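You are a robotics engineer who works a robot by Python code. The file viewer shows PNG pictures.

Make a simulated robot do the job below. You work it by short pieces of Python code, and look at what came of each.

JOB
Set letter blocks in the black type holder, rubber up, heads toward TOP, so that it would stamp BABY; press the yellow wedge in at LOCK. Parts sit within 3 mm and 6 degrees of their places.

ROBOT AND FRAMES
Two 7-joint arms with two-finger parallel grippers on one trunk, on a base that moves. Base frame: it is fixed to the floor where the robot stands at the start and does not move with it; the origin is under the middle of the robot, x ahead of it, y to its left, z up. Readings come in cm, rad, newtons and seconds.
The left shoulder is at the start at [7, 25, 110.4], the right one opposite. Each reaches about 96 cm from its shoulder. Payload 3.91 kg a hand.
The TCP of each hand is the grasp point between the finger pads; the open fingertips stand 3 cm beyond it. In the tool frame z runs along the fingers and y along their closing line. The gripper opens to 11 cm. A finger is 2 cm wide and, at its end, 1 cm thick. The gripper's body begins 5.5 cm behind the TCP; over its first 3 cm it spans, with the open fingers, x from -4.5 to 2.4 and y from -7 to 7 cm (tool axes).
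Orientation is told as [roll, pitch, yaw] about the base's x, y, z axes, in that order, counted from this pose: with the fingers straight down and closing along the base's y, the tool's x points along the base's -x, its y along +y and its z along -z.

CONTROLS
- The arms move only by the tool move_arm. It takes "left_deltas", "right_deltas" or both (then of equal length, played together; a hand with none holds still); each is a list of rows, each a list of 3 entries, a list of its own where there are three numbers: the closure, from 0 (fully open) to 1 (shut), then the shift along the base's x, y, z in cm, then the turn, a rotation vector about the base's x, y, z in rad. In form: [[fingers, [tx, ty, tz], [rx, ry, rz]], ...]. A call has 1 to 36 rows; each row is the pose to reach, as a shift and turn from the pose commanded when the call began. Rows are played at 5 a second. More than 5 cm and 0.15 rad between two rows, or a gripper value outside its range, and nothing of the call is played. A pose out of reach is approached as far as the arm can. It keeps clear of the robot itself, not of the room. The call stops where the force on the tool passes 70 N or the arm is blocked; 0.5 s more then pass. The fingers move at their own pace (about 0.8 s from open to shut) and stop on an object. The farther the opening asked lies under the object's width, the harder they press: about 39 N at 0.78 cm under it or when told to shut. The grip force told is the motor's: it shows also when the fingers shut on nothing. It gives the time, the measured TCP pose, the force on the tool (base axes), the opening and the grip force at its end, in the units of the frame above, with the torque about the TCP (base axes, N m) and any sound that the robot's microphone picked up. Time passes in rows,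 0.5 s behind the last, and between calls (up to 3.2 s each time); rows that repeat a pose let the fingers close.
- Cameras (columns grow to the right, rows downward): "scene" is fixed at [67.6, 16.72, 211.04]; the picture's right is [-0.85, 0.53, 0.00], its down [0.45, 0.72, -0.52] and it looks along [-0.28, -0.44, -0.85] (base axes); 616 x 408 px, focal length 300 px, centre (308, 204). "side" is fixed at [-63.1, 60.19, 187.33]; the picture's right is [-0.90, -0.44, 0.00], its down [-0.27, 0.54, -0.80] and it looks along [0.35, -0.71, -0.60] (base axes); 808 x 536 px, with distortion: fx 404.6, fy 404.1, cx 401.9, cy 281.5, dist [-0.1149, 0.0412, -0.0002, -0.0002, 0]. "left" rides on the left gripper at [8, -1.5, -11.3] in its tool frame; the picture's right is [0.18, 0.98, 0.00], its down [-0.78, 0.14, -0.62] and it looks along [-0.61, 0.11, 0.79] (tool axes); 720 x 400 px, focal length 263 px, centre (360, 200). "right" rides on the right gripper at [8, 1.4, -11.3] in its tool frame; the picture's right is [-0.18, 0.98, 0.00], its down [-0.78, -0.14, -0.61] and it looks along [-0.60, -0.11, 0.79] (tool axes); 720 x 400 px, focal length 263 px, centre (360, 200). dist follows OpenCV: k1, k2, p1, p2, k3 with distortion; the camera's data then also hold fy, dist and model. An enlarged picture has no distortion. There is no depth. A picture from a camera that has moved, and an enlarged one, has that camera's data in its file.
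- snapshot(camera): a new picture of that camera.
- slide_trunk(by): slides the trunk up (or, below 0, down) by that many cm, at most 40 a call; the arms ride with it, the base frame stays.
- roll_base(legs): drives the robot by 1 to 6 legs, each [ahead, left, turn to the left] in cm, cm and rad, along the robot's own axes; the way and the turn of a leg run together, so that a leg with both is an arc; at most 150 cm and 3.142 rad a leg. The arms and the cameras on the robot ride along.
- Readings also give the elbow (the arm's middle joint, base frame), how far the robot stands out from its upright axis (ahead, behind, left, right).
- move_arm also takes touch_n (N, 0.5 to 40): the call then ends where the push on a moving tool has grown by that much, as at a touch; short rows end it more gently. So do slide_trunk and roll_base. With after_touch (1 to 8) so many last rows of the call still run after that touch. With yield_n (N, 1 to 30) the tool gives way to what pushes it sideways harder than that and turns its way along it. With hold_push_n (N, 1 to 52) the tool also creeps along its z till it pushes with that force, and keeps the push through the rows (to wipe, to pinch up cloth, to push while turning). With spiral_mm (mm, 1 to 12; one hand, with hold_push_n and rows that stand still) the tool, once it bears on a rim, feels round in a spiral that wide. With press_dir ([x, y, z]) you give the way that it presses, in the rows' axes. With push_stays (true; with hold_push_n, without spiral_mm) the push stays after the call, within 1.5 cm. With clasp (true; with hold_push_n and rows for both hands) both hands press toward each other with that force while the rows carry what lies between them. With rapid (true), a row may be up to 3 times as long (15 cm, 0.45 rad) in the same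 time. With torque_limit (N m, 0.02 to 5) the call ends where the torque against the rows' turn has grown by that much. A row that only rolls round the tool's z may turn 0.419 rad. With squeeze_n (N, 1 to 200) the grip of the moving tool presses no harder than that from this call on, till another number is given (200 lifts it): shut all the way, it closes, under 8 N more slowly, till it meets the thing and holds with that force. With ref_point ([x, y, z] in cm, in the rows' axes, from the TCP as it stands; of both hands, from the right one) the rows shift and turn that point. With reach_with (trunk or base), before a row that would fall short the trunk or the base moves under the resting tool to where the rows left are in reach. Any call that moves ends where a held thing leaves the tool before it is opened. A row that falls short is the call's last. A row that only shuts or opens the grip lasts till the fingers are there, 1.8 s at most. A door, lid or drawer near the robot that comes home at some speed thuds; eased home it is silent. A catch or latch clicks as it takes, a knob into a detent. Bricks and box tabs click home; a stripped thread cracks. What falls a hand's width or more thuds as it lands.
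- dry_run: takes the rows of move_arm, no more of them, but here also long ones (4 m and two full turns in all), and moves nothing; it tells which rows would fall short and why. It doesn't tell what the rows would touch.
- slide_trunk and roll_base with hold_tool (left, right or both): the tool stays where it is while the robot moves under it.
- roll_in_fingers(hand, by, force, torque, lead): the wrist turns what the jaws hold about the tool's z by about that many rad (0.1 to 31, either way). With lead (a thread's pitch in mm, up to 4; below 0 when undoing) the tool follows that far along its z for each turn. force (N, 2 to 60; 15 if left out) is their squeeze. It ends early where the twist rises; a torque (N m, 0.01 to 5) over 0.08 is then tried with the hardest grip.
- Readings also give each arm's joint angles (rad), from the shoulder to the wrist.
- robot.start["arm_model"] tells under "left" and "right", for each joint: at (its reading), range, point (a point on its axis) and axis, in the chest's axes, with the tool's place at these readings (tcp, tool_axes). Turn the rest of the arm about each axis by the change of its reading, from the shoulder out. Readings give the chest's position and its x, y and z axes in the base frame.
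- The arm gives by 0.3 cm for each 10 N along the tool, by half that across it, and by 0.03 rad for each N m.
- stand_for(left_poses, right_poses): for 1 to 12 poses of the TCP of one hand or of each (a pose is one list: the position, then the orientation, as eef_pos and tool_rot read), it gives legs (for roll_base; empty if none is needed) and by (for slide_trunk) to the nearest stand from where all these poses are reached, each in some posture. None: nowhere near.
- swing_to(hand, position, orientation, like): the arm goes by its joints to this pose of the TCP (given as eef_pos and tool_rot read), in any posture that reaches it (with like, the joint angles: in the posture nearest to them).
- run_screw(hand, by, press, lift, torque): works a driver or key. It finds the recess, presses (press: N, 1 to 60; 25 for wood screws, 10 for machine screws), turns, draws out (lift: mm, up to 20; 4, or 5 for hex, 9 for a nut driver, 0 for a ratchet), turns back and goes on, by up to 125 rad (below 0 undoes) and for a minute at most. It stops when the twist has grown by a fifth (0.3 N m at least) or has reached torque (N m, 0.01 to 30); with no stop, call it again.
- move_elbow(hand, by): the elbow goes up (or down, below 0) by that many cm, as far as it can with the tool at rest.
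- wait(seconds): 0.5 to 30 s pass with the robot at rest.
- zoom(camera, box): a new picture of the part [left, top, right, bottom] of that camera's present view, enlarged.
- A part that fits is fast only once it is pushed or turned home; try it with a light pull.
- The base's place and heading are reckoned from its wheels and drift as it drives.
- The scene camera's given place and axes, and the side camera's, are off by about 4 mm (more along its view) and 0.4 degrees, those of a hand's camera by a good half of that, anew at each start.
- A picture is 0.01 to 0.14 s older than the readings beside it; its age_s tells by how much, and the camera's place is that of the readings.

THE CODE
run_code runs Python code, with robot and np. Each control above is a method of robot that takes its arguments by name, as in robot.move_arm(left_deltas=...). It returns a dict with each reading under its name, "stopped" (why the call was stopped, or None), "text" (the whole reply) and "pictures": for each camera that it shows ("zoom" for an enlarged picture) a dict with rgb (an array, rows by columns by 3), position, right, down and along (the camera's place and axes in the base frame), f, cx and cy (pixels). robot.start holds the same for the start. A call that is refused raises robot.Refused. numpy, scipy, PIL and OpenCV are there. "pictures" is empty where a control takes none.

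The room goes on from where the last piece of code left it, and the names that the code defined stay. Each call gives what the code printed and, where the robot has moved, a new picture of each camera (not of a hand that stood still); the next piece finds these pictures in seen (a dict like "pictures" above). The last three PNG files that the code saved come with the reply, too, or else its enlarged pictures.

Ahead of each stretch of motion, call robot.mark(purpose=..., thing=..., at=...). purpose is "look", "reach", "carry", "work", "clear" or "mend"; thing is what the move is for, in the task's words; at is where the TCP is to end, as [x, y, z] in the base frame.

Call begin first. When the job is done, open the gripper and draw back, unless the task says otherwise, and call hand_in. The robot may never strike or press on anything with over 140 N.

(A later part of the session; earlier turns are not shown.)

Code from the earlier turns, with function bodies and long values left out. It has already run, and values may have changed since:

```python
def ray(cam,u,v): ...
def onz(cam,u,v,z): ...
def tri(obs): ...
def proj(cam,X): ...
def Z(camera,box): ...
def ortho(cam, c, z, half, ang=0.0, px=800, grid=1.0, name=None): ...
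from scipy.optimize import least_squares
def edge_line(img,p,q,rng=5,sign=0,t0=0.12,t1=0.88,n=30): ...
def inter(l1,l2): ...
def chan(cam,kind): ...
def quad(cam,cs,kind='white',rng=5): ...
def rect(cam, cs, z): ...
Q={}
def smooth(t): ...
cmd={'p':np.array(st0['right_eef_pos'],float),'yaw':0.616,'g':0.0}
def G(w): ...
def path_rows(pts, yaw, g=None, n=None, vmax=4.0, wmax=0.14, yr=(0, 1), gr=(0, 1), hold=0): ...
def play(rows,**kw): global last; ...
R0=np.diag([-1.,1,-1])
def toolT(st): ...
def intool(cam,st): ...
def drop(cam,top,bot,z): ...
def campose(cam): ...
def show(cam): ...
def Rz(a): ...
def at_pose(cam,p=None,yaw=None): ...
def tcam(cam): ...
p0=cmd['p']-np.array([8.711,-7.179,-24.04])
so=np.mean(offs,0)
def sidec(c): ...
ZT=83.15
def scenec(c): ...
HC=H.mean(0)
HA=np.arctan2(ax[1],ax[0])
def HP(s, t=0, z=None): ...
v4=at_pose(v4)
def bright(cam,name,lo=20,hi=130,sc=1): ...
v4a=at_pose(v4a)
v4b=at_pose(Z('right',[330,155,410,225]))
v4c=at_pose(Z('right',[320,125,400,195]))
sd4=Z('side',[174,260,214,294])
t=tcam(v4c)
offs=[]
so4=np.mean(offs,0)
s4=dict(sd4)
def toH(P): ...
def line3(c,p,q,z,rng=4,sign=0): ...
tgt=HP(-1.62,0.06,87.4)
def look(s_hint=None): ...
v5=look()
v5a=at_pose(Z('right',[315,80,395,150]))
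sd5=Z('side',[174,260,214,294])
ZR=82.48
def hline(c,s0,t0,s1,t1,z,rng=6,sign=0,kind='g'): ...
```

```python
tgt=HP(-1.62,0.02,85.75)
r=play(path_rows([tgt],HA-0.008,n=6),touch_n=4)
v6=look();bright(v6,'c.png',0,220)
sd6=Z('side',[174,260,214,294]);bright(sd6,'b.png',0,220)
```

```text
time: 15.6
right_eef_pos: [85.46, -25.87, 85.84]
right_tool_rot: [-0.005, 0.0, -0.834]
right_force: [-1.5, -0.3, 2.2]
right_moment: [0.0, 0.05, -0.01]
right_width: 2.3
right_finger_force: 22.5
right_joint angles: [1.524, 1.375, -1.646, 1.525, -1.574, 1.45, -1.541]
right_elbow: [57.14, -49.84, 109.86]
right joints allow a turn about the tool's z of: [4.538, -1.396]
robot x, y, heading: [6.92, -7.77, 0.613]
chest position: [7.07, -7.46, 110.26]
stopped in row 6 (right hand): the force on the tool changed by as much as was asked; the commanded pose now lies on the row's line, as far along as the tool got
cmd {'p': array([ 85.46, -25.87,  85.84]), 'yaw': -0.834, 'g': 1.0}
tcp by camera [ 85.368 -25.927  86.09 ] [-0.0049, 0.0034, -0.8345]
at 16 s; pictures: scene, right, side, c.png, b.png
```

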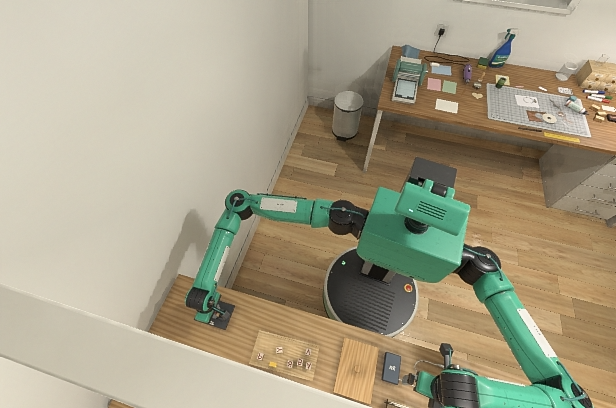

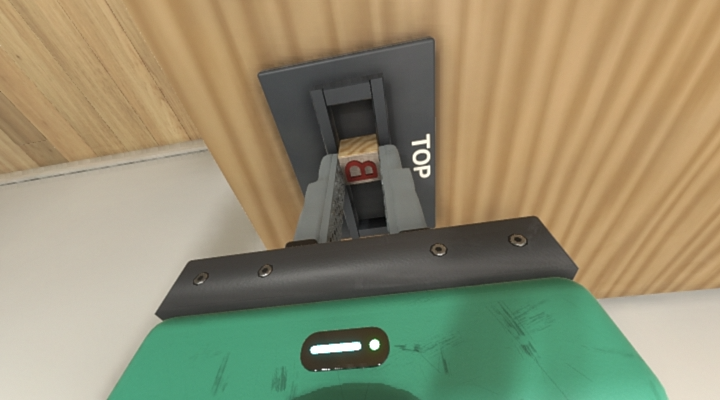

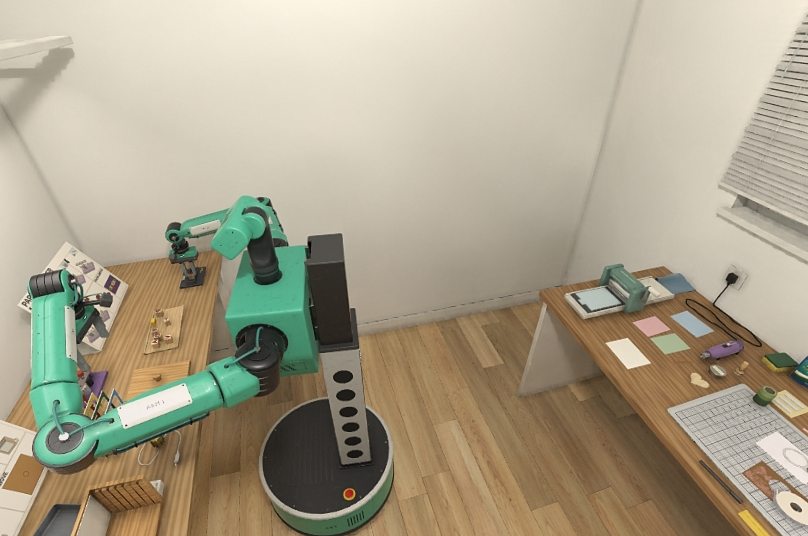

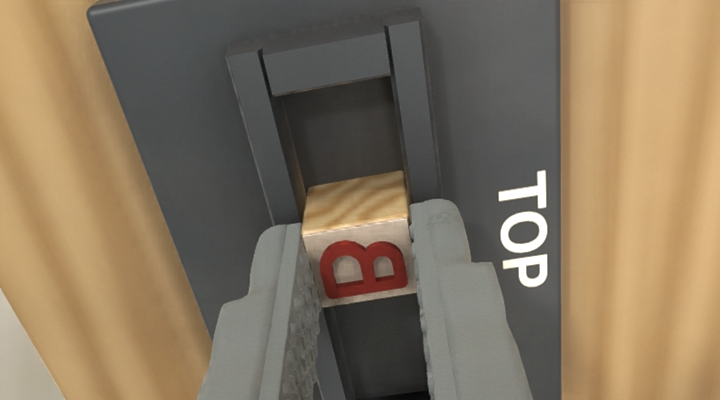

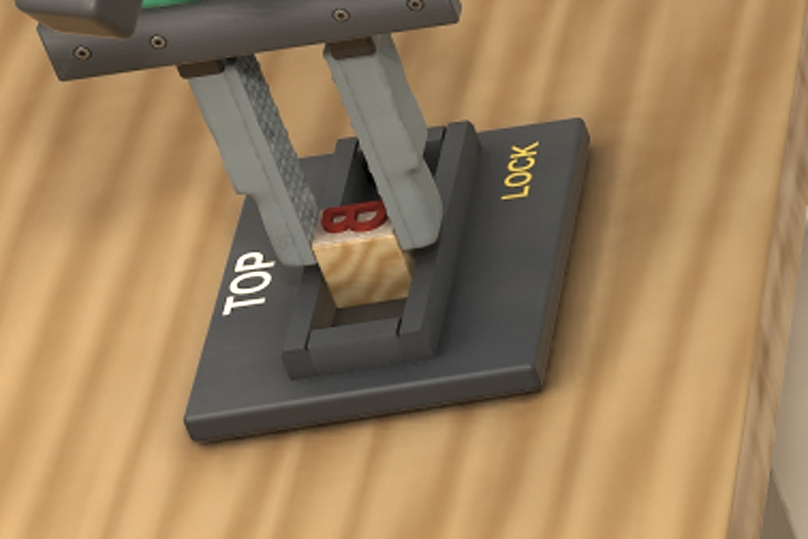

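```python
cmd['p']=HP(-1.62,0.02,85.95);cmd['yaw']=HA-0.008
def grasp_pt(b,yaw,z):
    t=b[:3]-Rz(yaw)@R0@np.array([-0.03,0.04,0]);t[2]=z;return t
def release(thing,w=3.5):
    robot.mark(purpose='clear',thing=thing,at=(cmd['p']+[0,0,0]).tolist())
    play([[G(w),[0,0,0],[0,0,0]]])
release('letter block B')
y=rect(*Q['Y',1],ZT);yaw=np.radians(-28.75-90)
tgt=grasp_pt(y,yaw,87.2)
robot.mark(purpose='reach',thing='letter block Y',at=grasp_pt(y,yaw,85.3).tolist())
c=cmd['p']
rows=path_rows([[c[0],c[1],93],[c[0],c[1],94],[tgt[0],tgt[1],94],tgt],yaw,G(3.5),vmax=3.5,yr=(0.2,0.95))
print(len(rows));play(rows)
v7=Z('right',[310,110,410,210]);show(v7);v7=at_pose(v7)
sc7=Z('scene',[190,293,240,333])
```

```text
time: 16.2
right_eef_pos: [85.41, -25.83, 85.81]
right_tool_rot: [0.002, 0.004, -0.836]
right_force: [-0.3, 1.1, -0.4]
right_mean force: [-0.34, -0.17, 0.35]
right_moment: [0.03, -0.02, 0.03]
right_width: 3.51
right_finger_force: 0.0
right_joint angles: [1.52, 1.379, -1.644, 1.531, -1.571, 1.442, -1.541]
right_elbow: [57.25, -50.12, 109.7]
right joints allow a turn about the tool's z of: [4.538, -1.396]
robot x, y, heading: [6.92, -7.77, 0.613]
chest position: [7.09, -7.45, 110.26]
cmd {'p': array([ 85.505, -26.028,  85.95 ]), 'yaw': np.float64(-0.8389663708656347), 'g': 0.6818181818181819}
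18
time: 20.9
right_eef_pos: [70.31, -0.44, 87.05]
right_tool_rot: [-0.002, 0.0, -2.075]
right_force: [-0.5, -1.2, 0.0]
right_moment: [0.01, 0.02, -0.02]
right_width: 3.51
right_finger_force: 0.2
right_joint angles: [1.532, 1.0, -1.627, 1.868, -1.62, 1.491, 0.419]
right_elbow: [64.68, -37.16, 109.3]
right joints allow a turn about the tool's z of: [2.443, -3.316]
robot x, y, heading: [6.92, -7.77, 0.613]
chest position: [7.24, -7.47, 110.33]
cmd {'p': array([70.318, -0.366, 87.2  ]), 'yaw': np.float64(-2.072578486743266), 'g': 0.6818181818181819}
tcp by camera [70.308 -0.449 87.11 ] [-0.0006, 0.0001, -2.076]
at 21 s; pictures: scene, right, side, 060_zoom.png, 061_zoom.png
```

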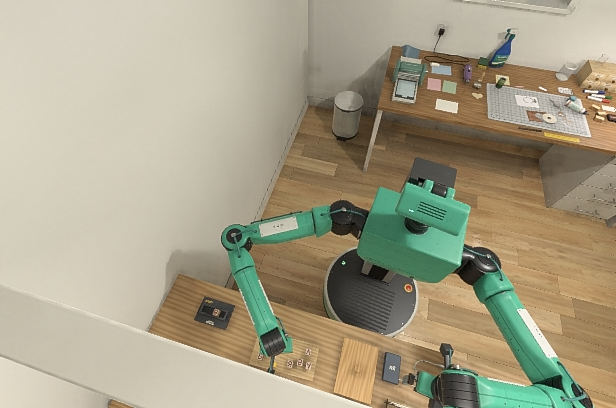

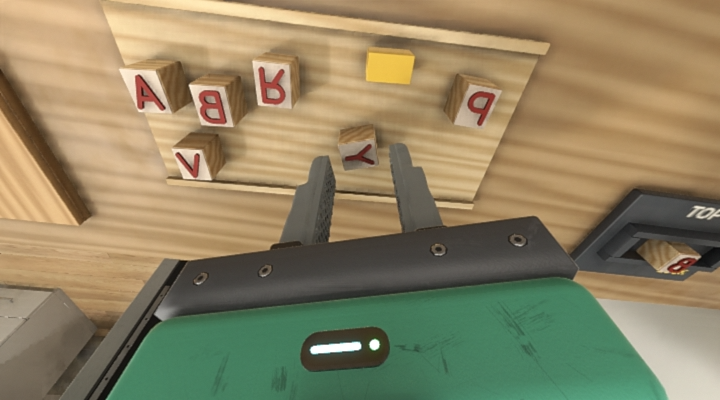

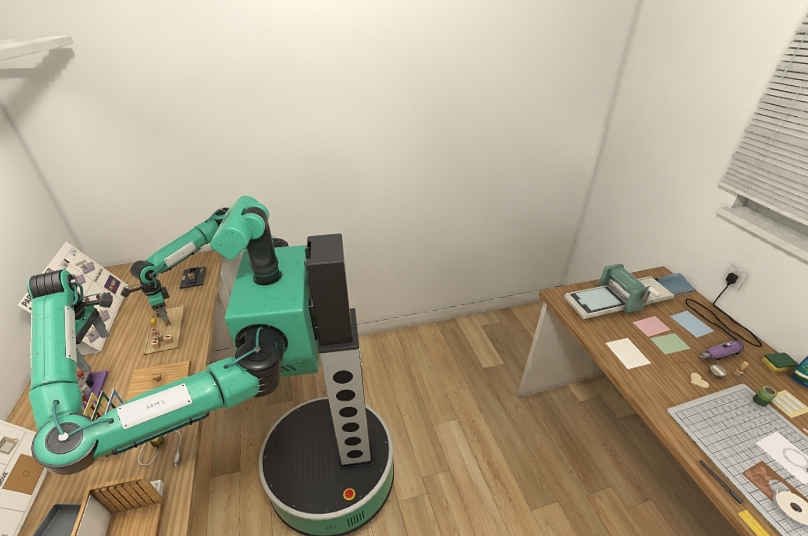

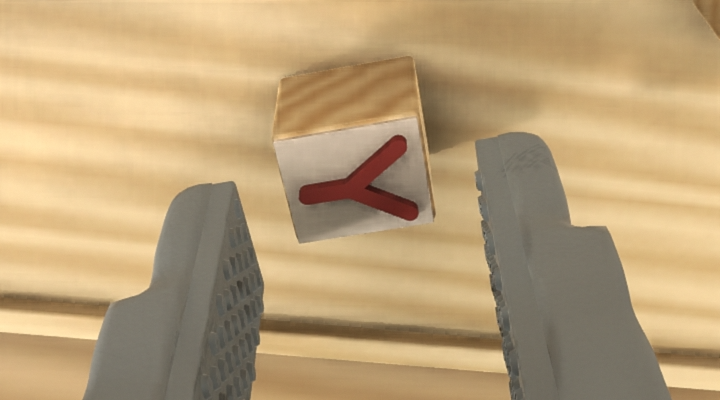

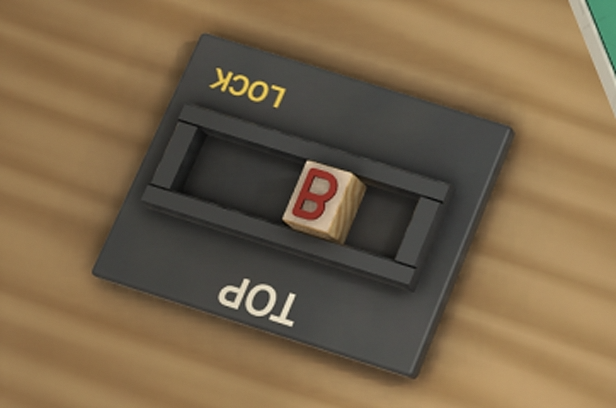

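```python
cmd['p'][2]-=0.13
v7=at_pose(v7)
cs=quad(v7,[(274,143),(298,243),(433,222),(418,118)]);y=rect(v7,cs,ZT);print(cs,y)
v7a=at_pose(Z('right',[110,45,260,190]))
v7w=at_pose(Z('right',[345,35,435,102]))
def corners(b,w=1.9,h=2.3):
    a=np.radians(b[5]);hh=np.array([np.cos(a),np.sin(a),0])*h/2;ll=np.array([-np.sin(a),np.cos(a),0])*w/2
    return np.array([b[:3]-hh+ll,b[:3]-hh-ll,b[:3]+hh-ll,b[:3]+hh+ll])
EST={}
for n in('A','B2'):
    e=rect(at_pose(Q[n,0][0],p0,0.616),Q[n,0][1],ZT);print(n,e)
    EST[n]=rect(v7a,quad(v7a,proj(v7a,corners(e)),rng=9),ZT);print(EST[n])
e=rect(*Q['W',1],ZT);EST['W']=e;print(e,proj(v7w,corners(e,1.4,2.4)))
```

```text
[[273.219 142.487]
 [301.193 243.792]
 [434.06  222.394]
 [417.067 117.665]] [ 70.161  -0.392  83.15    1.904   2.278 -28.412 -28.058]
A [63.823 10.282 83.15   1.929  2.338 47.853 47.659]
[63.745 10.387 83.15   1.901  2.275 47.923 48.398]
B2 [65.921  7.53  83.15   1.955  2.348 46.766 45.805]
[65.848  7.623 83.15   1.901  2.071 47.252 45.896]
[ 74.851   2.516  83.15    1.386   2.396 -43.095 -43.179] [[252.33   93.394]
 [236.959 268.751]
 [498.922 288.873]
 [530.85  116.17 ]]
at 21 s; pictures: 063_zoom.png, 064_zoom.png
```

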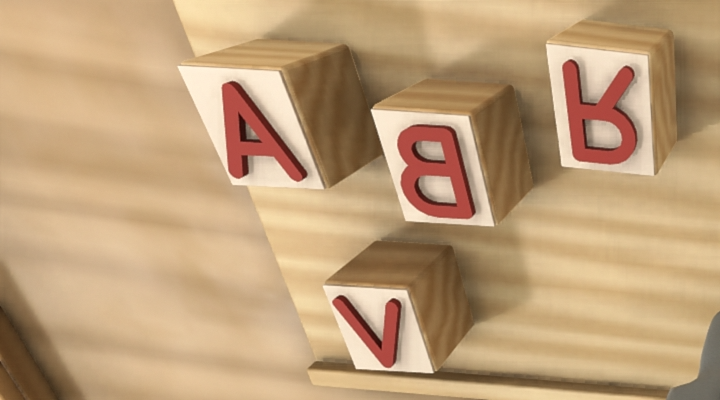

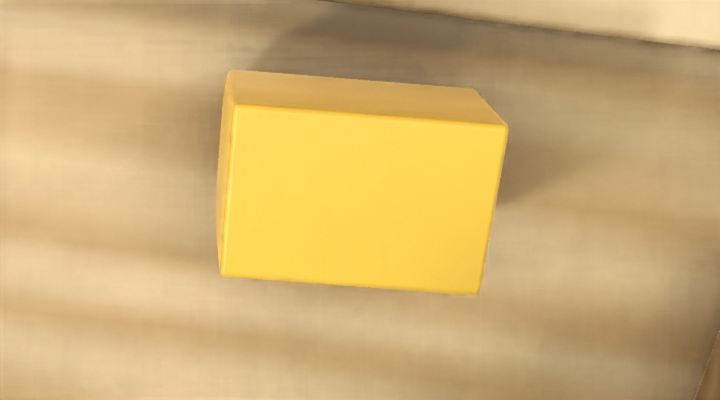

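```python
def grip(b,yaw,z=85.3,sq=25):
    tgt=grasp_pt(b,yaw,z)
    rows=path_rows([tgt],yaw,n=3,hold=1)
    rows+= [[1.0,rows[-1][1],rows[-1][2]]]
    return play(rows,squeeze_n=sq)
def carry(thing,s,z,t=0.02,top=93.5):
    tgt=HP(s,t,z);c=cmd['p']
    robot.mark(purpose='carry',thing=thing,at=HP(s,t,85.9).tolist())
    rows=path_rows([[c[0],c[1],top-1],[c[0],c[1],top],[tgt[0],tgt[1],top],tgt],HA-0.006,vmax=3.5,yr=(0.25,0.95))
    return play(rows)
r=grip(y,np.radians(-28.4-90))
assert r['stopped'] is None and 2.15<r['right_width']<2.45
carry('letter block Y',-3.75,88.9)
v8=look();v8a=at_pose(Z('right',[315,90,395,160]));v8c=at_pose(Z('right',[320,125,400,195]))
bright(v8a,'a.png',10,220)
sd8=Z('side',[174,260,214,294]);bright(sd8,'b.png',0,220);bright(v8c,'c.png',0,255)
```

```text
time: 22.8
right_eef_pos: [70.1, -0.26, 85.44]
right_tool_rot: [-0.004, -0.004, -2.066]
right_force: [-0.3, -0.5, 0.5]
right_mean force: [0.0, 0.09, 0.19]
right_moment: [0.03, 0.01, 0.0]
right_width: 2.3
right_finger_force: 22.3
right_joint angles: [1.504, 0.995, -1.635, 1.864, -1.639, 1.466, 0.414]
right_elbow: [64.82, -36.79, 108.46]
right joints allow a turn about the tool's z of: [2.618, -3.316]
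robot x, y, heading: [6.92, -7.77, 0.613]
chest position: [7.24, -7.46, 110.33]
cmd {'p': array([70.14 , -0.347, 85.3  ]), 'yaw': np.float64(-2.0664698343612864), 'g': 1.0}
time: 27.0
right_eef_pos: [83.96, -24.48, 88.97]
right_tool_rot: [-0.004, 0.003, -0.843]
right_force: [0.8, -0.3, -0.1]
right_moment: [-0.01, 0.0, -0.02]
right_width: 2.3
right_finger_force: 22.4
right_joint angles: [1.532, 1.382, -1.574, 1.592, -1.576, 1.529, -1.475]
right_elbow: [57.18, -50.07, 109.92]
right joints allow a turn about the tool's z of: [4.363, -1.396]
robot x, y, heading: [6.92, -7.77, 0.613]
chest position: [7.14, -7.57, 110.18]
cmd {'p': array([ 84.069, -24.454,  88.9  ]), 'yaw': np.float64(-0.8369663708656347), 'g': 1.0}
tcp by camera [ 84.009 -24.471  89.203] [-0.0042, 0.0042, -0.8431]
at 27 s; pictures: scene, right, side, a.png, b.png, c.png
```

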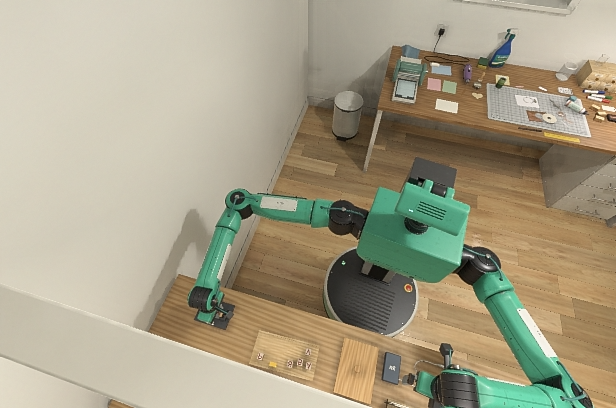

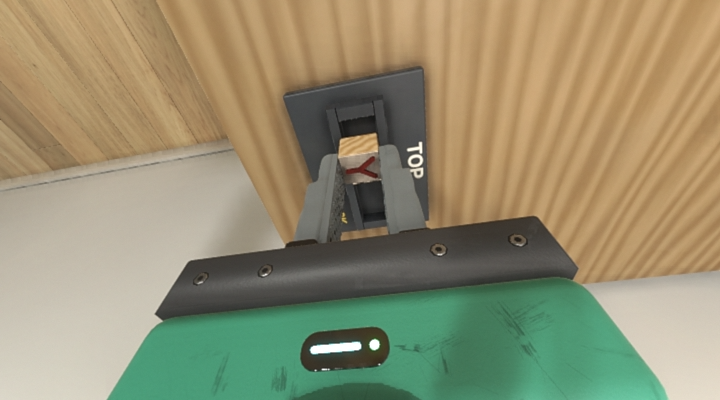

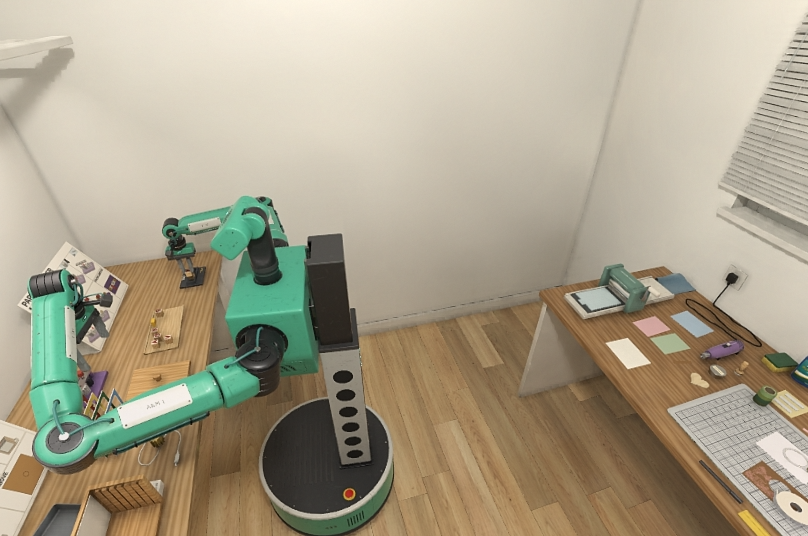

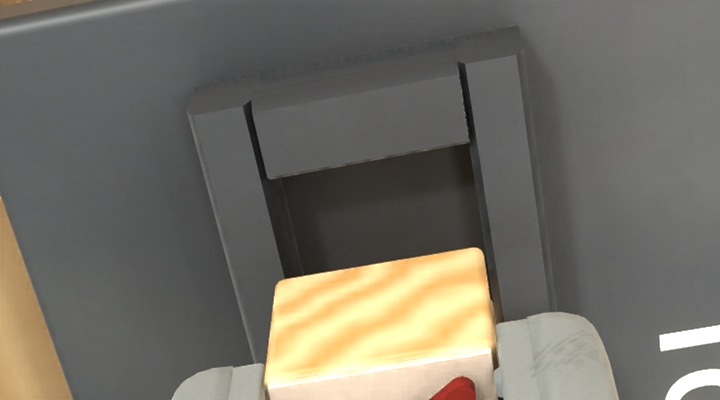

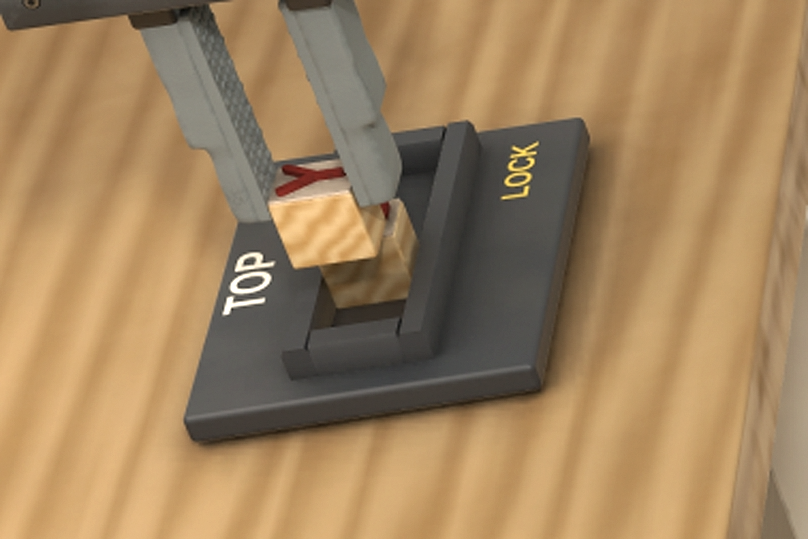

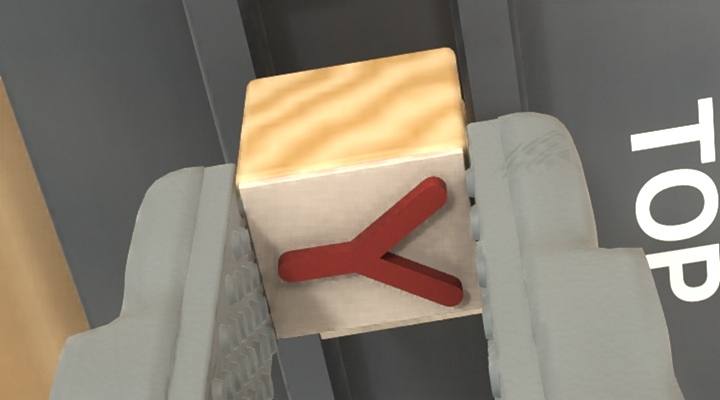

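```python
ZP=ZR-1.0
# model lines from the reference view: (s0,t0,s1,t1,z,sign)
raw=[(v5a,-4.8,-1.28,-2.4,-1.29,ZR,1),(v5a,-4.8,1.39,-2.4,1.38,ZR,-1),(v5a,-4.96,-0.9,-4.96,1.2,ZR,-1),
     (v5,-6.0,-4.9,0,-4.9,ZP,1),(v5,-6.0,5.0,6,5.0,ZP,-1),(v5,6.7,3.3,6.7,4.6,ZP,-1)]
MODEL=[]
for c,s0,t0,s1,t1,z,sg in raw:
    a,b_,e=hline(c,s0,t0,s1,t1,z,rng=7,sign=0 if z==ZP else sg);print(a,b_,e);MODEL.append((*a,*b_,z,0 if z==ZP else sg))
def locate(cams,model=None,verbose=True):
    model=MODEL if model is None else model
    p0_,y0=cams[0]['tcp'],cams[0]['yaw'];x=np.zeros(4)
    for it,rg in enumerate((9,4)):
        obs=[]
        for c in cams:
            cc=at_pose(c,p0_+x[:3],y0+x[3]);img=chan(c,'g');Hh,Ww=img.shape
            for k,(s0,t0,s1,t1,z,sg) in enumerate(model):
                A,B=HP(s0,t0,z),HP(s1,t1,z);L=A+np.linspace(0,1,50)[:,None]*(B-A);uv=proj(cc,L)
                ok=(uv[:,0]>8)&(uv[:,0]<Ww-8)&(uv[:,1]>8)&(uv[:,1]<Hh-8)
                if ok.sum()<12: continue
                a,b_,e=edge_line(img,uv[ok][0],uv[ok][-1],rg*c['f']/1000,sg)
                if e<0.4: obs.append((c,A,B,a,b_,k))
        def res(x):
            o=[]
            for c,A,B,a,b_,k in obs:
                cc=at_pose(c,p0_+x[:3],y0+x[3]);p,q=proj(cc,A),proj(cc,B);d=(q-p)/np.linalg.norm(q-p);n=np.array([-d[1],d[0]])
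                o+=[(a-p)@n,(b_-p)@n]
            return np.array(o)
        f=least_squares(res,x,loss='soft_l1',f_scale=0.5);x=f.x
    if verbose: print('lines',[o[-1] for o in obs],'res',f.fun.round(1));print('cmd',toH(p0_),'seen',toH(p0_+x[:3]),'yaw-HA',round(y0+x[3]-HA,4))
    return p0_+x[:3],y0+x[3]
locate([v4,v4a]);locate([at_pose(v6,HP(-1.62,0.02,85.9),HA-0.008)])
P8=locate([v8,v8a],[(-4.8,-1.28,-3.7,-1.287,ZR,1),(-4.8,1.392,-3.7,1.386,ZR,-1)]+MODEL[2:])
def held(c,near,far,bot):
    t=tcam(c);o=[]
    for (p,q),z,k in ((near,2.17,'white'),(far,2.17,'g'),(bot,4.57,'g')):
        a,b_,e=edge_line(chan(c,k),p,q,6,t0=0.05,t1=0.95);o.append((onz(t,*a,z)[:2],onz(t,*b_,z)[:2],round(e,2)))
    print(*o,sep='\n')
print('B1');held(v4c,((238,194),(463,153)),((280,345),(480,315)),((247,87),(457,51)))
print('Y');held(v8c,((238,189),(463,150)),((278,339),(320,333)),((247,82),(457,46)))
```

```text
[-4.8  -1.28] [-2.4   -1.295] 0.03
[-4.8   1.39] [-2.4   1.38] 0.1
[-5.01  -0.898] [-4.998  1.199] 0.09
[-6.016 -4.79 ] [-0.017 -4.819] 0.05
[-6.008  4.955] [5.983 4.895] 0.09
[6.607 3.296] [6.662 4.597] 0.17
lines [0, 1, 2, 3, 4, 5, 0, 1, 2] res [-0.2 -0.1 -0.1  0.1  0.5  0.3  0.3  0.1  0.2  0.   0.7 -0.3 -0.  -0.2
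 -0.1  0.2 -0.1 -0.2]
cmd [-1.4  -0.09 88.6 ] seen [-1.418 -0.142 88.505] yaw-HA -0.0022
lines [0, 1, 2, 3, 4] res [ 0.1  0.2  0.1 -0.   0.7 -0.7 -0.2 -0.1 -0.2  0.1]
cmd [-1.62  0.02 85.9 ] seen [-1.516  0.063 85.988] yaw-HA -0.003
lines [0, 1, 2, 3, 4, 0, 1, 2, 3] res [-0.3 -0.3  0.1 -0.   0.2 -0.6 -0.  -0.1  0.2  0.2 -0.4 -0.4  0.2 -0.
  0.2 -0.1  0.3  0.4]
cmd [-3.75  0.02 88.9 ] seen [-3.6    0.089 89.037] yaw-HA -0.0106
B1
(array([ 0.847, -1.147]), array([0.87 , 1.157]), 0.12)
(array([-1.043, -1.118]), array([-1.022,  1.073]), 0.06)
(array([ 0.896, -1.188]), array([0.918, 1.219]), 0.05)
Y
(array([ 0.895, -1.134]), array([0.898, 1.161]), 0.18)
(array([-0.969, -1.124]), array([-0.971, -0.66 ]), 0.12)
(array([ 0.969, -1.174]), array([0.964, 1.228]), 0.04)
at 27 s; pictures: none, as the robot has not moved
```

```python
def play(rows,**kw):
    global last
    before=np.array(last['right_eef_pos'],float)
    r=robot.move_arm(right_deltas=rows,**kw);last=r
    D=np.array(rows[-1][1])
    if r['stopped'] is None or np.linalg.norm(D)<1e-6: fr=1
    else: fr=float(np.clip((np.array(r['right_eef_pos'])-before)@D/(D@D),0,1))
    cmd['p']=cmd['p']+fr*D;cmd['yaw']+=fr*rows[-1][2][2];cmd['g']=rows[-1][0]
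    print('\n'.join(l for l in r['text'].split('\n') if not l.startswith(('left_','stands','chest axes','trunk','right_joint','right joints','robot x','right_elbow'))));print('cmd',cmd,toH(cmd['p']))
    return r
def lower(s,t,z=85.7,n=8,touch=4):
    a=HP(s,t,cmd['p'][2]-0.2);d=a-cmd['p'];dy=HA-0.005-cmd['yaw']
    rows=[[1.0,d.tolist(),[0,0,float(dy)]]]
    for i in range(1,n+1):
        u=np.sin(i/n*np.pi/2)*0.6+0.4*smooth(i/n)
        rows.append([1.0,(d+[0,0,(z-a[2])*u]).tolist(),[0,0,float(dy)]])
    r=play(rows,touch_n=touch);cmd['p'][:2]=a[:2];cmd['yaw']=HA-0.005
    return r
cmd['p'],cmd['yaw']=P8
r=lower(-3.76,0.0)
v9=look();bright(v9,'c.png',0,220)
M1=[(-5.7,-1.276,-4.7,-1.281,ZR,1),(-5.7,1.396,-4.7,1.391,ZR,-1)]+MODEL[3:]
P9=locate([v9],M1)
sd9=Z('side',[174,260,214,294]);bright(sd9,'b.png',0,220)
```

```text
time: 29.5
right_eef_pos: [83.88, -24.4, 85.95]
right_tool_rot: [-0.003, 0.002, -0.834]
right_force: [0.2, -0.1, 1.9]
right_moment: [0.0, -0.03, -0.04]
right_width: 2.3
right_finger_force: 23.3
chest position: [7.12, -7.56, 110.23]
stopped in row 9 (right hand): the force on the tool changed by as much as was asked; the commanded pose now lies on the row's line, as far along as the tool got
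cmd {'p': array([ 84.064, -24.466,  86.02 ]), 'yaw': np.float64(-0.836506570836746), 'g': 1.0} [-3.745  0.009 86.02 ]
tcp by camera [ 83.913 -24.433  85.991] [-0.0031, 0.0042, -0.8336]
lines [] res []
cmd [-3.76  0.   86.02] seen [49.806 -0.209 86.08 ] yaw-HA -0.002
at 30 s; pictures: scene, right, side, c.png, b.png
```

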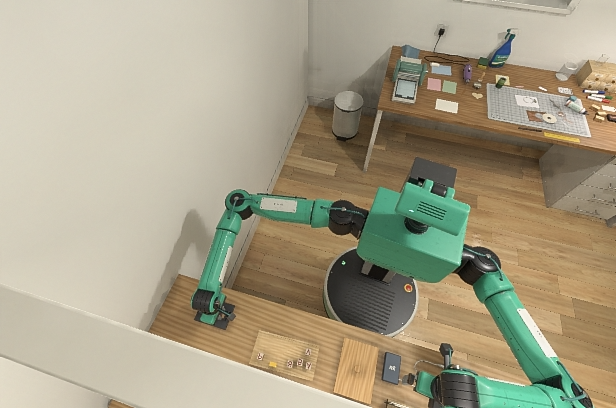

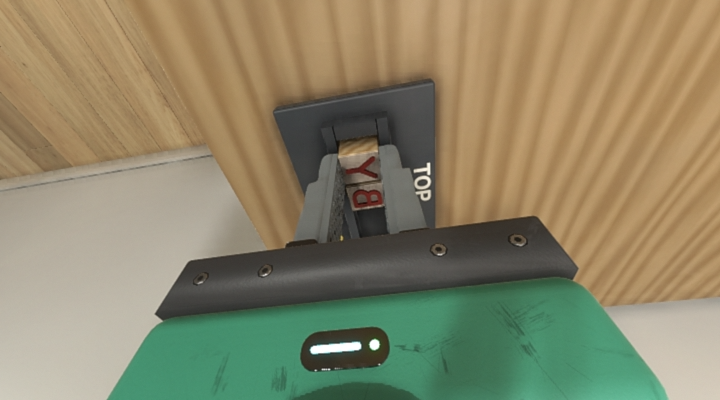

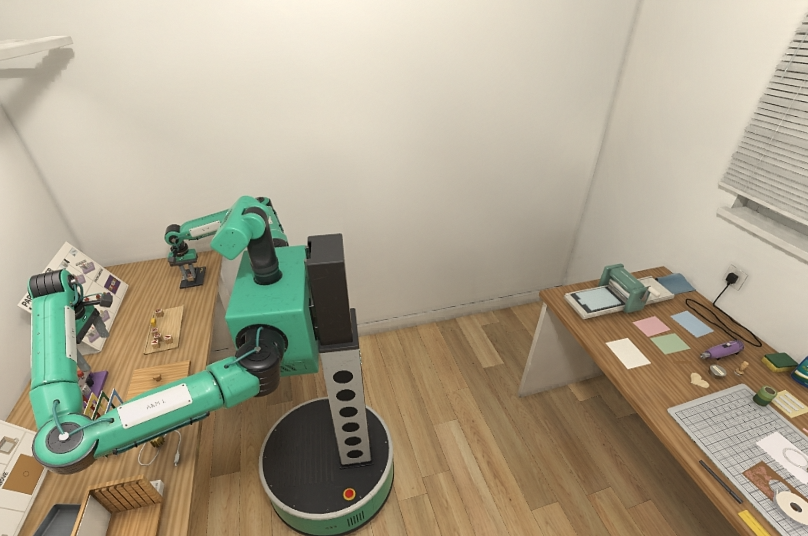

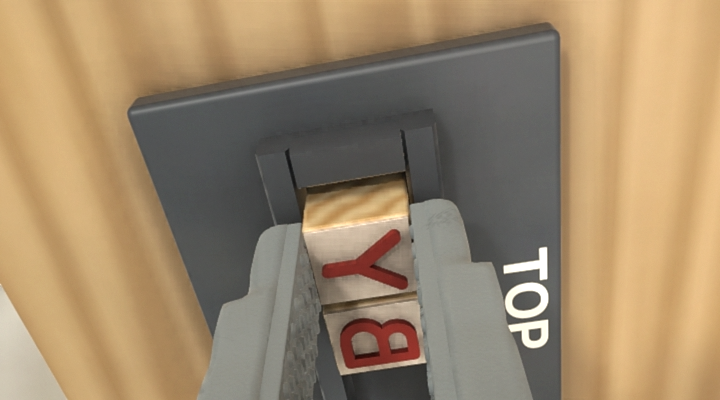

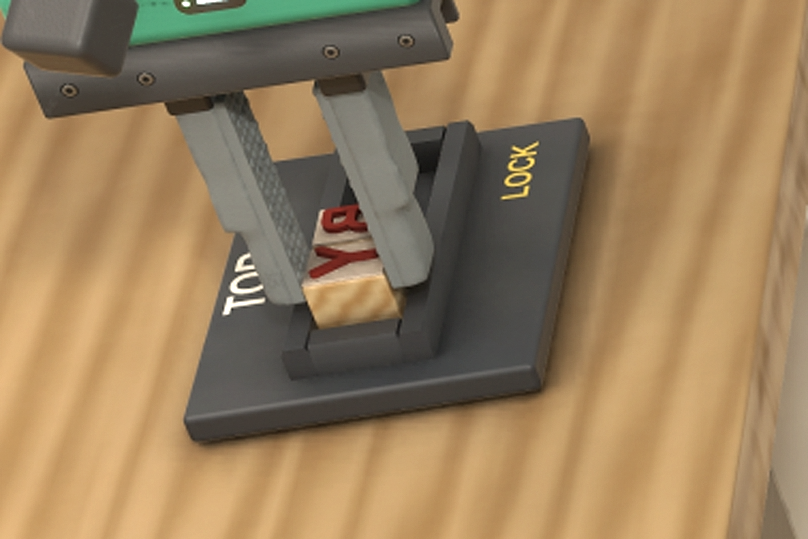

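```python
def goto_block(thing,b,yaw,w,z=87.2,off=(0.13,-0.04,0)):
    tgt=grasp_pt(b,yaw,z)+np.array(off)
    robot.mark(purpose='reach',thing=thing,at=grasp_pt(b,yaw,85.3).tolist())
    c=cmd['p']
    return play(path_rows([[c[0],c[1],92.5],[c[0],c[1],93.5],[tgt[0],tgt[1],93.5],tgt],yaw,G(w),vmax=3.5,yr=(0.2,0.95),gr=(0.3,0.6)))
release('letter block Y',3.3)
goto_block('letter block A',EST['A'],np.radians(48-90),3.3)
v10=Z('right',[290,100,430,230]);show(v10);v10=at_pose(v10)
a=rect(v10,quad(v10,proj(v10,corners(EST['A'])+[0.13,-0.04,0]),rng=9),ZT);print(a)
sc10=Z('scene',[190,293,240,333])
```

```text
time: 30.1
right_eef_pos: [83.85, -24.44, 85.96]
right_tool_rot: [-0.003, 0.003, -0.834]
right_force: [-0.3, -0.6, 0.3]
right_mean force: [-0.04, -0.03, 0.68]
right_moment: [0.01, -0.01, -0.03]
right_width: 3.3
right_finger_force: 0.1
chest position: [7.15, -7.56, 110.23]
cmd {'p': array([ 84.047, -24.461,  86.02 ]), 'yaw': np.float64(-0.8359663708656347), 'g': 0.7} [-3.76  0.   86.02]
time: 34.6
right_eef_pos: [63.47, 10.5, 87.37]
right_tool_rot: [0.001, 0.001, -0.733]
right_force: [0.7, -0.6, -0.4]
right_moment: [-0.04, 0.02, 0.01]
right_width: 3.3
right_finger_force: 0.0
chest position: [7.18, -7.29, 110.22]
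cmd {'p': array([63.826, 10.337, 87.2  ]), 'yaw': np.float64(-0.7330382858376184), 'g': 0.7} [-43.093   8.524  87.2  ]
tcp by camera [63.521 10.376 87.238] [0.0001, -0.001, -0.7339]
[63.902 10.079 83.15   1.992  2.286 48.637 48.078]
at 35 s; pictures: scene, right, side, 078_zoom.png, 079_zoom.png
```

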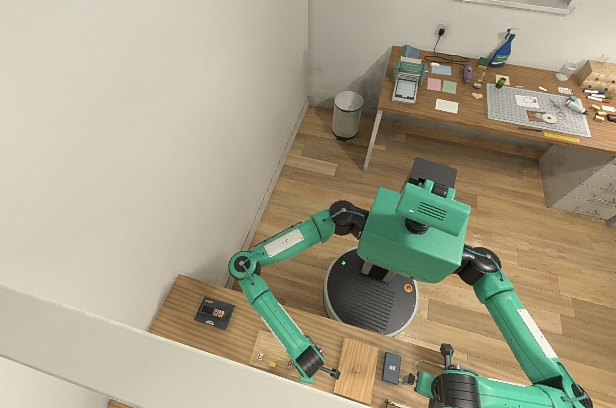

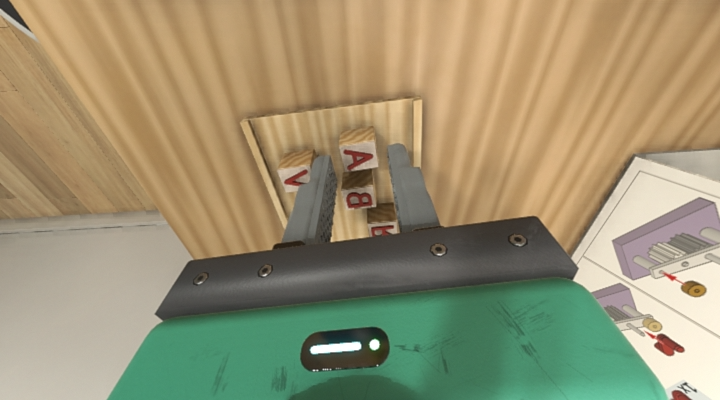

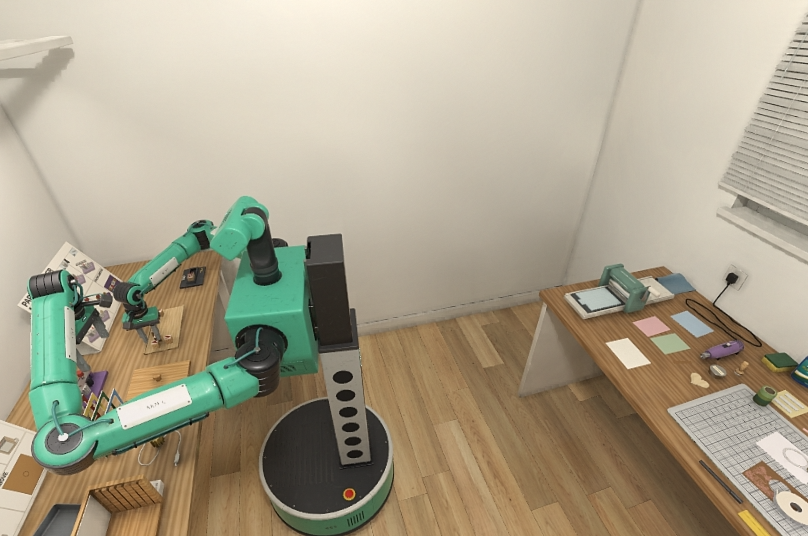

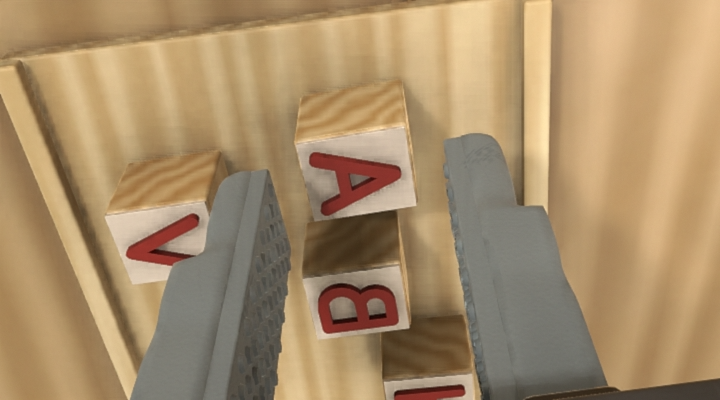

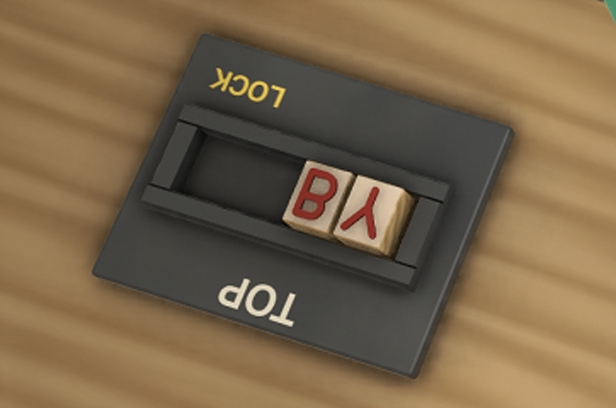

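```python
a=rect(v10,quad(v10,[(296,145),(314,221),(416,205),(406,127)],rng=3),ZT);print(a)
EST['B2']=rect(v10,quad(v10,[(305,279),(318,338),(409,328),(400,265)],rng=3),ZT);print(EST['B2'])
hh=np.array([np.cos(np.radians(48)),np.sin(np.radians(48)),0]);vc=(onz(v10,206,201,ZT)-a[:3])@hh;print('V corner',vc)
assert vc<-3.0
r=grip(a,np.radians(48.2-90))
assert r['stopped'] is None and 2.15<r['right_width']<2.45
carry('letter block A',0.95,88.9)
v11=Z('right',[290,30,430,200]);show(v11);v11=at_pose(v11);v11c=at_pose(Z('right',[320,125,400,195]))
bright(v11,'a.png',0,230)
sd11=Z('side',[174,260,214,294]);bright(sd11,'b.png',0,220);bright(v11c,'c.png',0,255)
```

```text
[63.919 10.064 83.15   1.947  2.286 46.687 48.122]
[66.03   7.315 83.15   1.894  2.291 47.375 47.626]
V corner -3.3641622307316537
time: 36.3
right_eef_pos: [63.44, 10.1, 85.24]
right_tool_rot: [-0.003, 0.002, -0.724]
right_force: [-0.1, -0.2, 0.7]
right_mean force: [0.35, 0.08, -0.06]
right_moment: [0.02, 0.01, 0.02]
right_width: 2.3
right_finger_force: 22.9
chest position: [7.18, -7.3, 110.22]
cmd {'p': array([63.87 , 10.055, 85.3  ]), 'yaw': np.float64(-0.7295476273336297), 'g': 1.0} [-42.855   8.366  85.3  ]
time: 41.0
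right_eef_pos: [86.87, -27.72, 88.88]
right_tool_rot: [-0.001, -0.004, -0.827]
right_force: [-0.3, 0.3, 0.7]
right_moment: [-0.01, 0.01, 0.02]
right_width: 2.3
right_finger_force: 23.2
chest position: [7.16, -7.47, 110.57]
cmd {'p': array([ 87.237, -27.926,  88.9  ]), 'yaw': np.float64(-0.8369663708656347), 'g': 1.0} [ 0.95  0.02 88.9 ]
tcp by camera [ 87.027 -27.788  89.012] [-0.0, -0.0039, -0.8268]
at 41 s; pictures: scene, right, side, a.png, b.png, c.png
```

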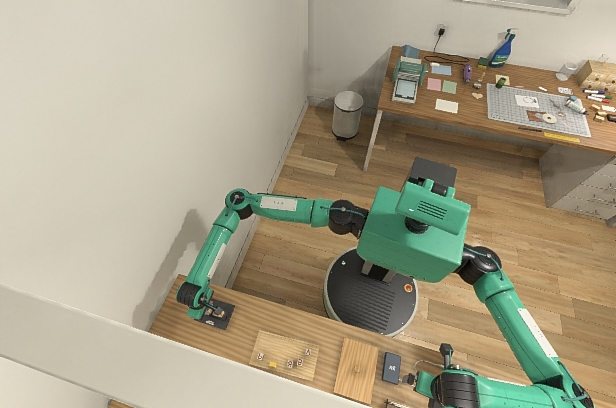

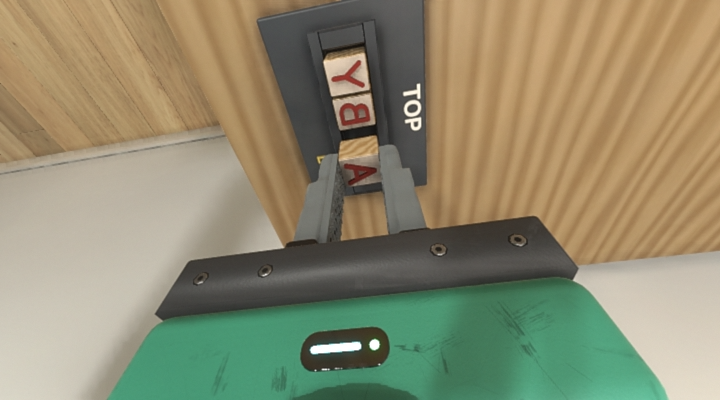

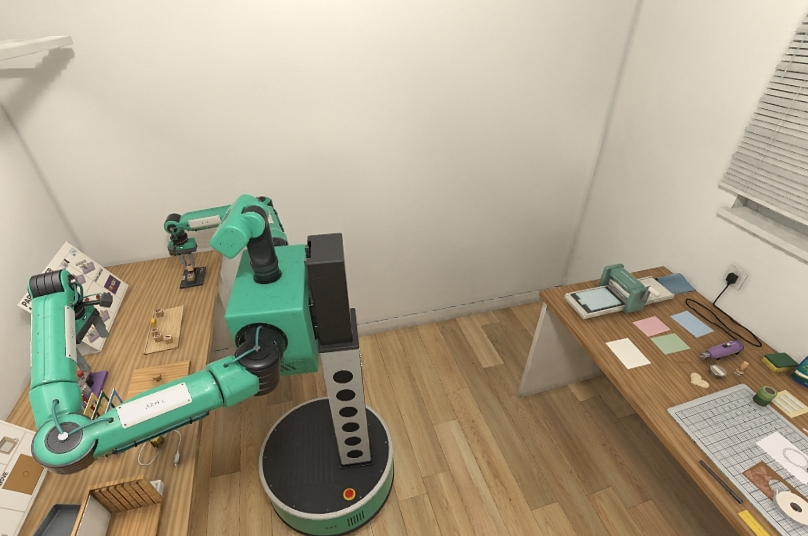

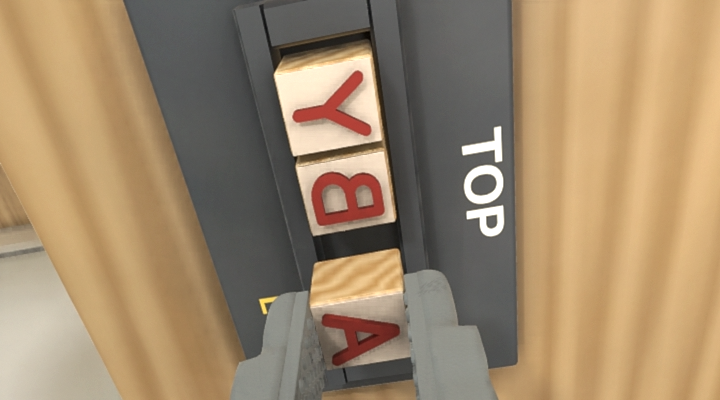

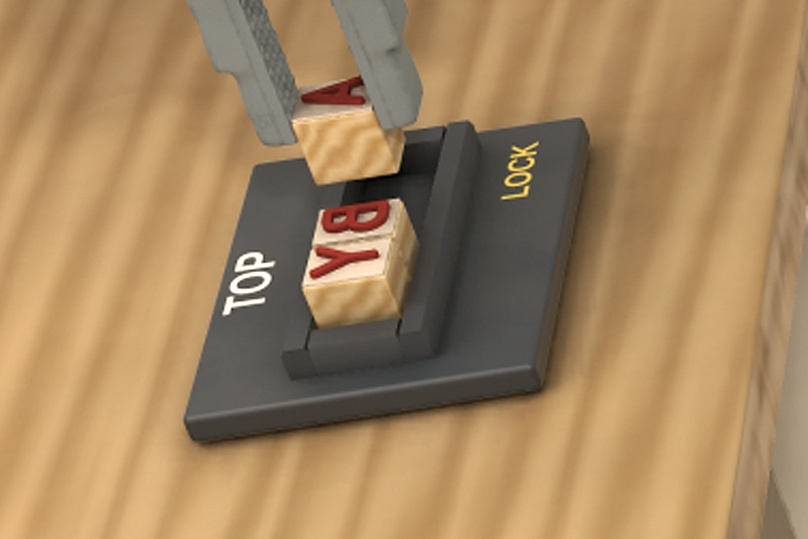

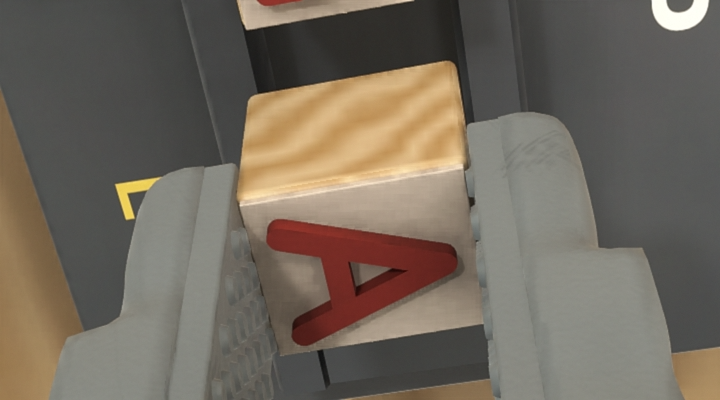

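```python
for p,q,sg in [((500,168),(533,165),1),((501,175),(533,172),-1)]:
    a_,b_,e=line3(v5,p,q,ZP,rng=5,sign=sg);print(a_,b_,e);MODEL.append((*a_[:2],*b_[:2],ZP,sg))
v11t=at_pose(Z('right',[380,75,440,142]))
M2=[(-5.8,-1.274,-5.1,-1.278,ZR,1),(-5.7,1.395,0.5,1.366,ZR,-1),(0.3,-1.31,1.3,-1.315,ZR,1)]+MODEL[3:]
P11=locate([v11,v11t],M2)
c=at_pose(v11,*P11);ZB=83.82
for n,cs in [('Y',[(275,76),(293,156),(383,140),(372,55)]),('B',[(296,167),(313,236),(396,221),(385,152)])]:
    q=quad(c,cs,rng=3);e=rect(c,q,ZB);print(n,toH(e[:3]),e[3:])
held(v11c,((240,207),(463,167)),((281,355),(482,323)),((248,97),(457,59)))
```

```text
[-1.45   3.694 81.48 ] [-1.441  4.538 81.48 ] 0.04157732253947566
[-1.19  3.71 81.48] [-1.186  4.535 81.48 ] 0.04179751876520443
lines [0, 1, 2, 3, 4, 5, 6, 7, 1, 4, 6, 7] res [-0.1 -0.1  0.  -0.4 -0.3 -0.1  0.9  0.5 -0.   0.2 -0.1 -0.4  0.2 -0.2
  0.1 -0.2 -0.2  0.1  0.   0.   1.   0.5 -0.4 -0.6]
cmd [ 0.95  0.02 88.9 ] seen [ 0.862  0.065 88.91 ] yaw-HA 0.0041
Y [-3.614  0.077 83.82 ] [ 1.915  2.365 42.295 42.01 ]
B [-1.469  0.095 83.82 ] [ 1.976  2.378 42.683 42.464]
(array([ 0.695, -1.161]), array([0.719, 1.136]), 0.14)
(array([-1.191, -1.137]), array([-1.167,  1.081]), 0.09)
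(array([ 0.783, -1.204]), array([0.807, 1.206]), 0.06)
at 41 s; pictures: 087_zoom.png
```

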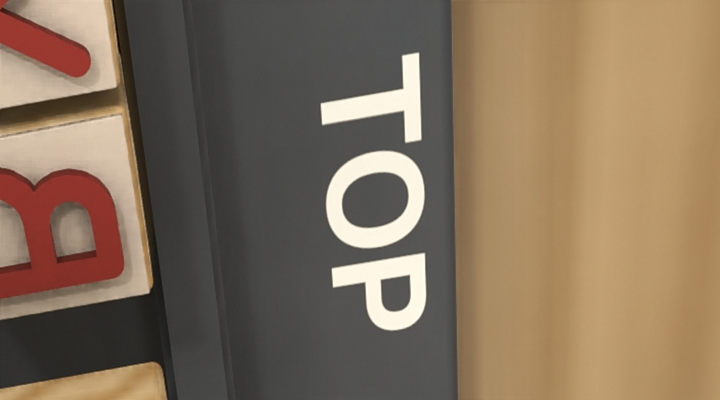

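```python
cmd['p'],cmd['yaw']=P11
r=lower(0.7,0.0,z=86.1,n=7)
if r['stopped'] is None:
    robot.mark(purpose='carry',thing='letter block A',at=HP(-0.1,0.02,86.03).tolist())
    r=play(path_rows([HP(-0.1,0.01,86.03)],HA-0.005,n=5),touch_n=3)
v12=Z('right',[290,30,430,200]);show(v12);v12=at_pose(v12);v12t=at_pose(Z('right',[385,95,445,162]))
bright(v12,'a.png',0,230)
sd12=Z('side',[174,260,214,294]);bright(sd12,'b.png',0,220)
M3=[(-5.8,-1.274,-5.1,-1.278,ZR,1),(-5.7,1.395,-1,1.373,ZR,-1),(-6.016,-4.79,-1.5,-4.812,ZP,0),MODEL[4]]+MODEL[6:]
P12=locate([v12,v12t],M3)
```

```text
time: 43.0
right_eef_pos: [86.66, -27.57, 86.08]
right_tool_rot: [0.0, -0.002, -0.836]
right_force: [0.7, 2.0, -0.3]
right_moment: [0.07, -0.04, -0.03]
right_width: 2.3
right_finger_force: 22.8
chest position: [7.17, -7.44, 110.57]
cmd {'p': array([ 87.054, -27.755,  86.1  ]), 'yaw': np.float64(-0.8359663708656347), 'g': 1.0} [ 0.7  0.  86.1]
time: 44.2
right_eef_pos: [86.36, -27.26, 85.93]
right_tool_rot: [-0.002, -0.001, -0.836]
right_force: [-0.6, 0.8, 0.2]
right_moment: [0.01, 0.0, -0.02]
right_width: 2.3
right_finger_force: 22.6
chest position: [7.16, -7.47, 110.57]
cmd {'p': array([ 86.522, -27.157,  86.03 ]), 'yaw': np.float64(-0.8359663708656347), 'g': 1.0} [-0.1   0.01 86.03]
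tcp by camera [ 86.355 -27.297  86.03 ] [-0.0003, -0.0024, -0.8383]
lines [0, 1, 2, 3, 4, 5, 1, 3, 4, 5] res [ 0.   0.   0.1 -0.4  0.5  0.2  0.1  0.3  0.2 -0.2  0.  -0.2 -0.2 -0.4
 -0.   0.3  1.1  0.6 -0.6 -0.7]
cmd [-0.1   0.01 86.03] seen [ 0.086  0.01  86.035] yaw-HA -0.0039
at 44 s; pictures: scene, right, side, a.png, b.png
```

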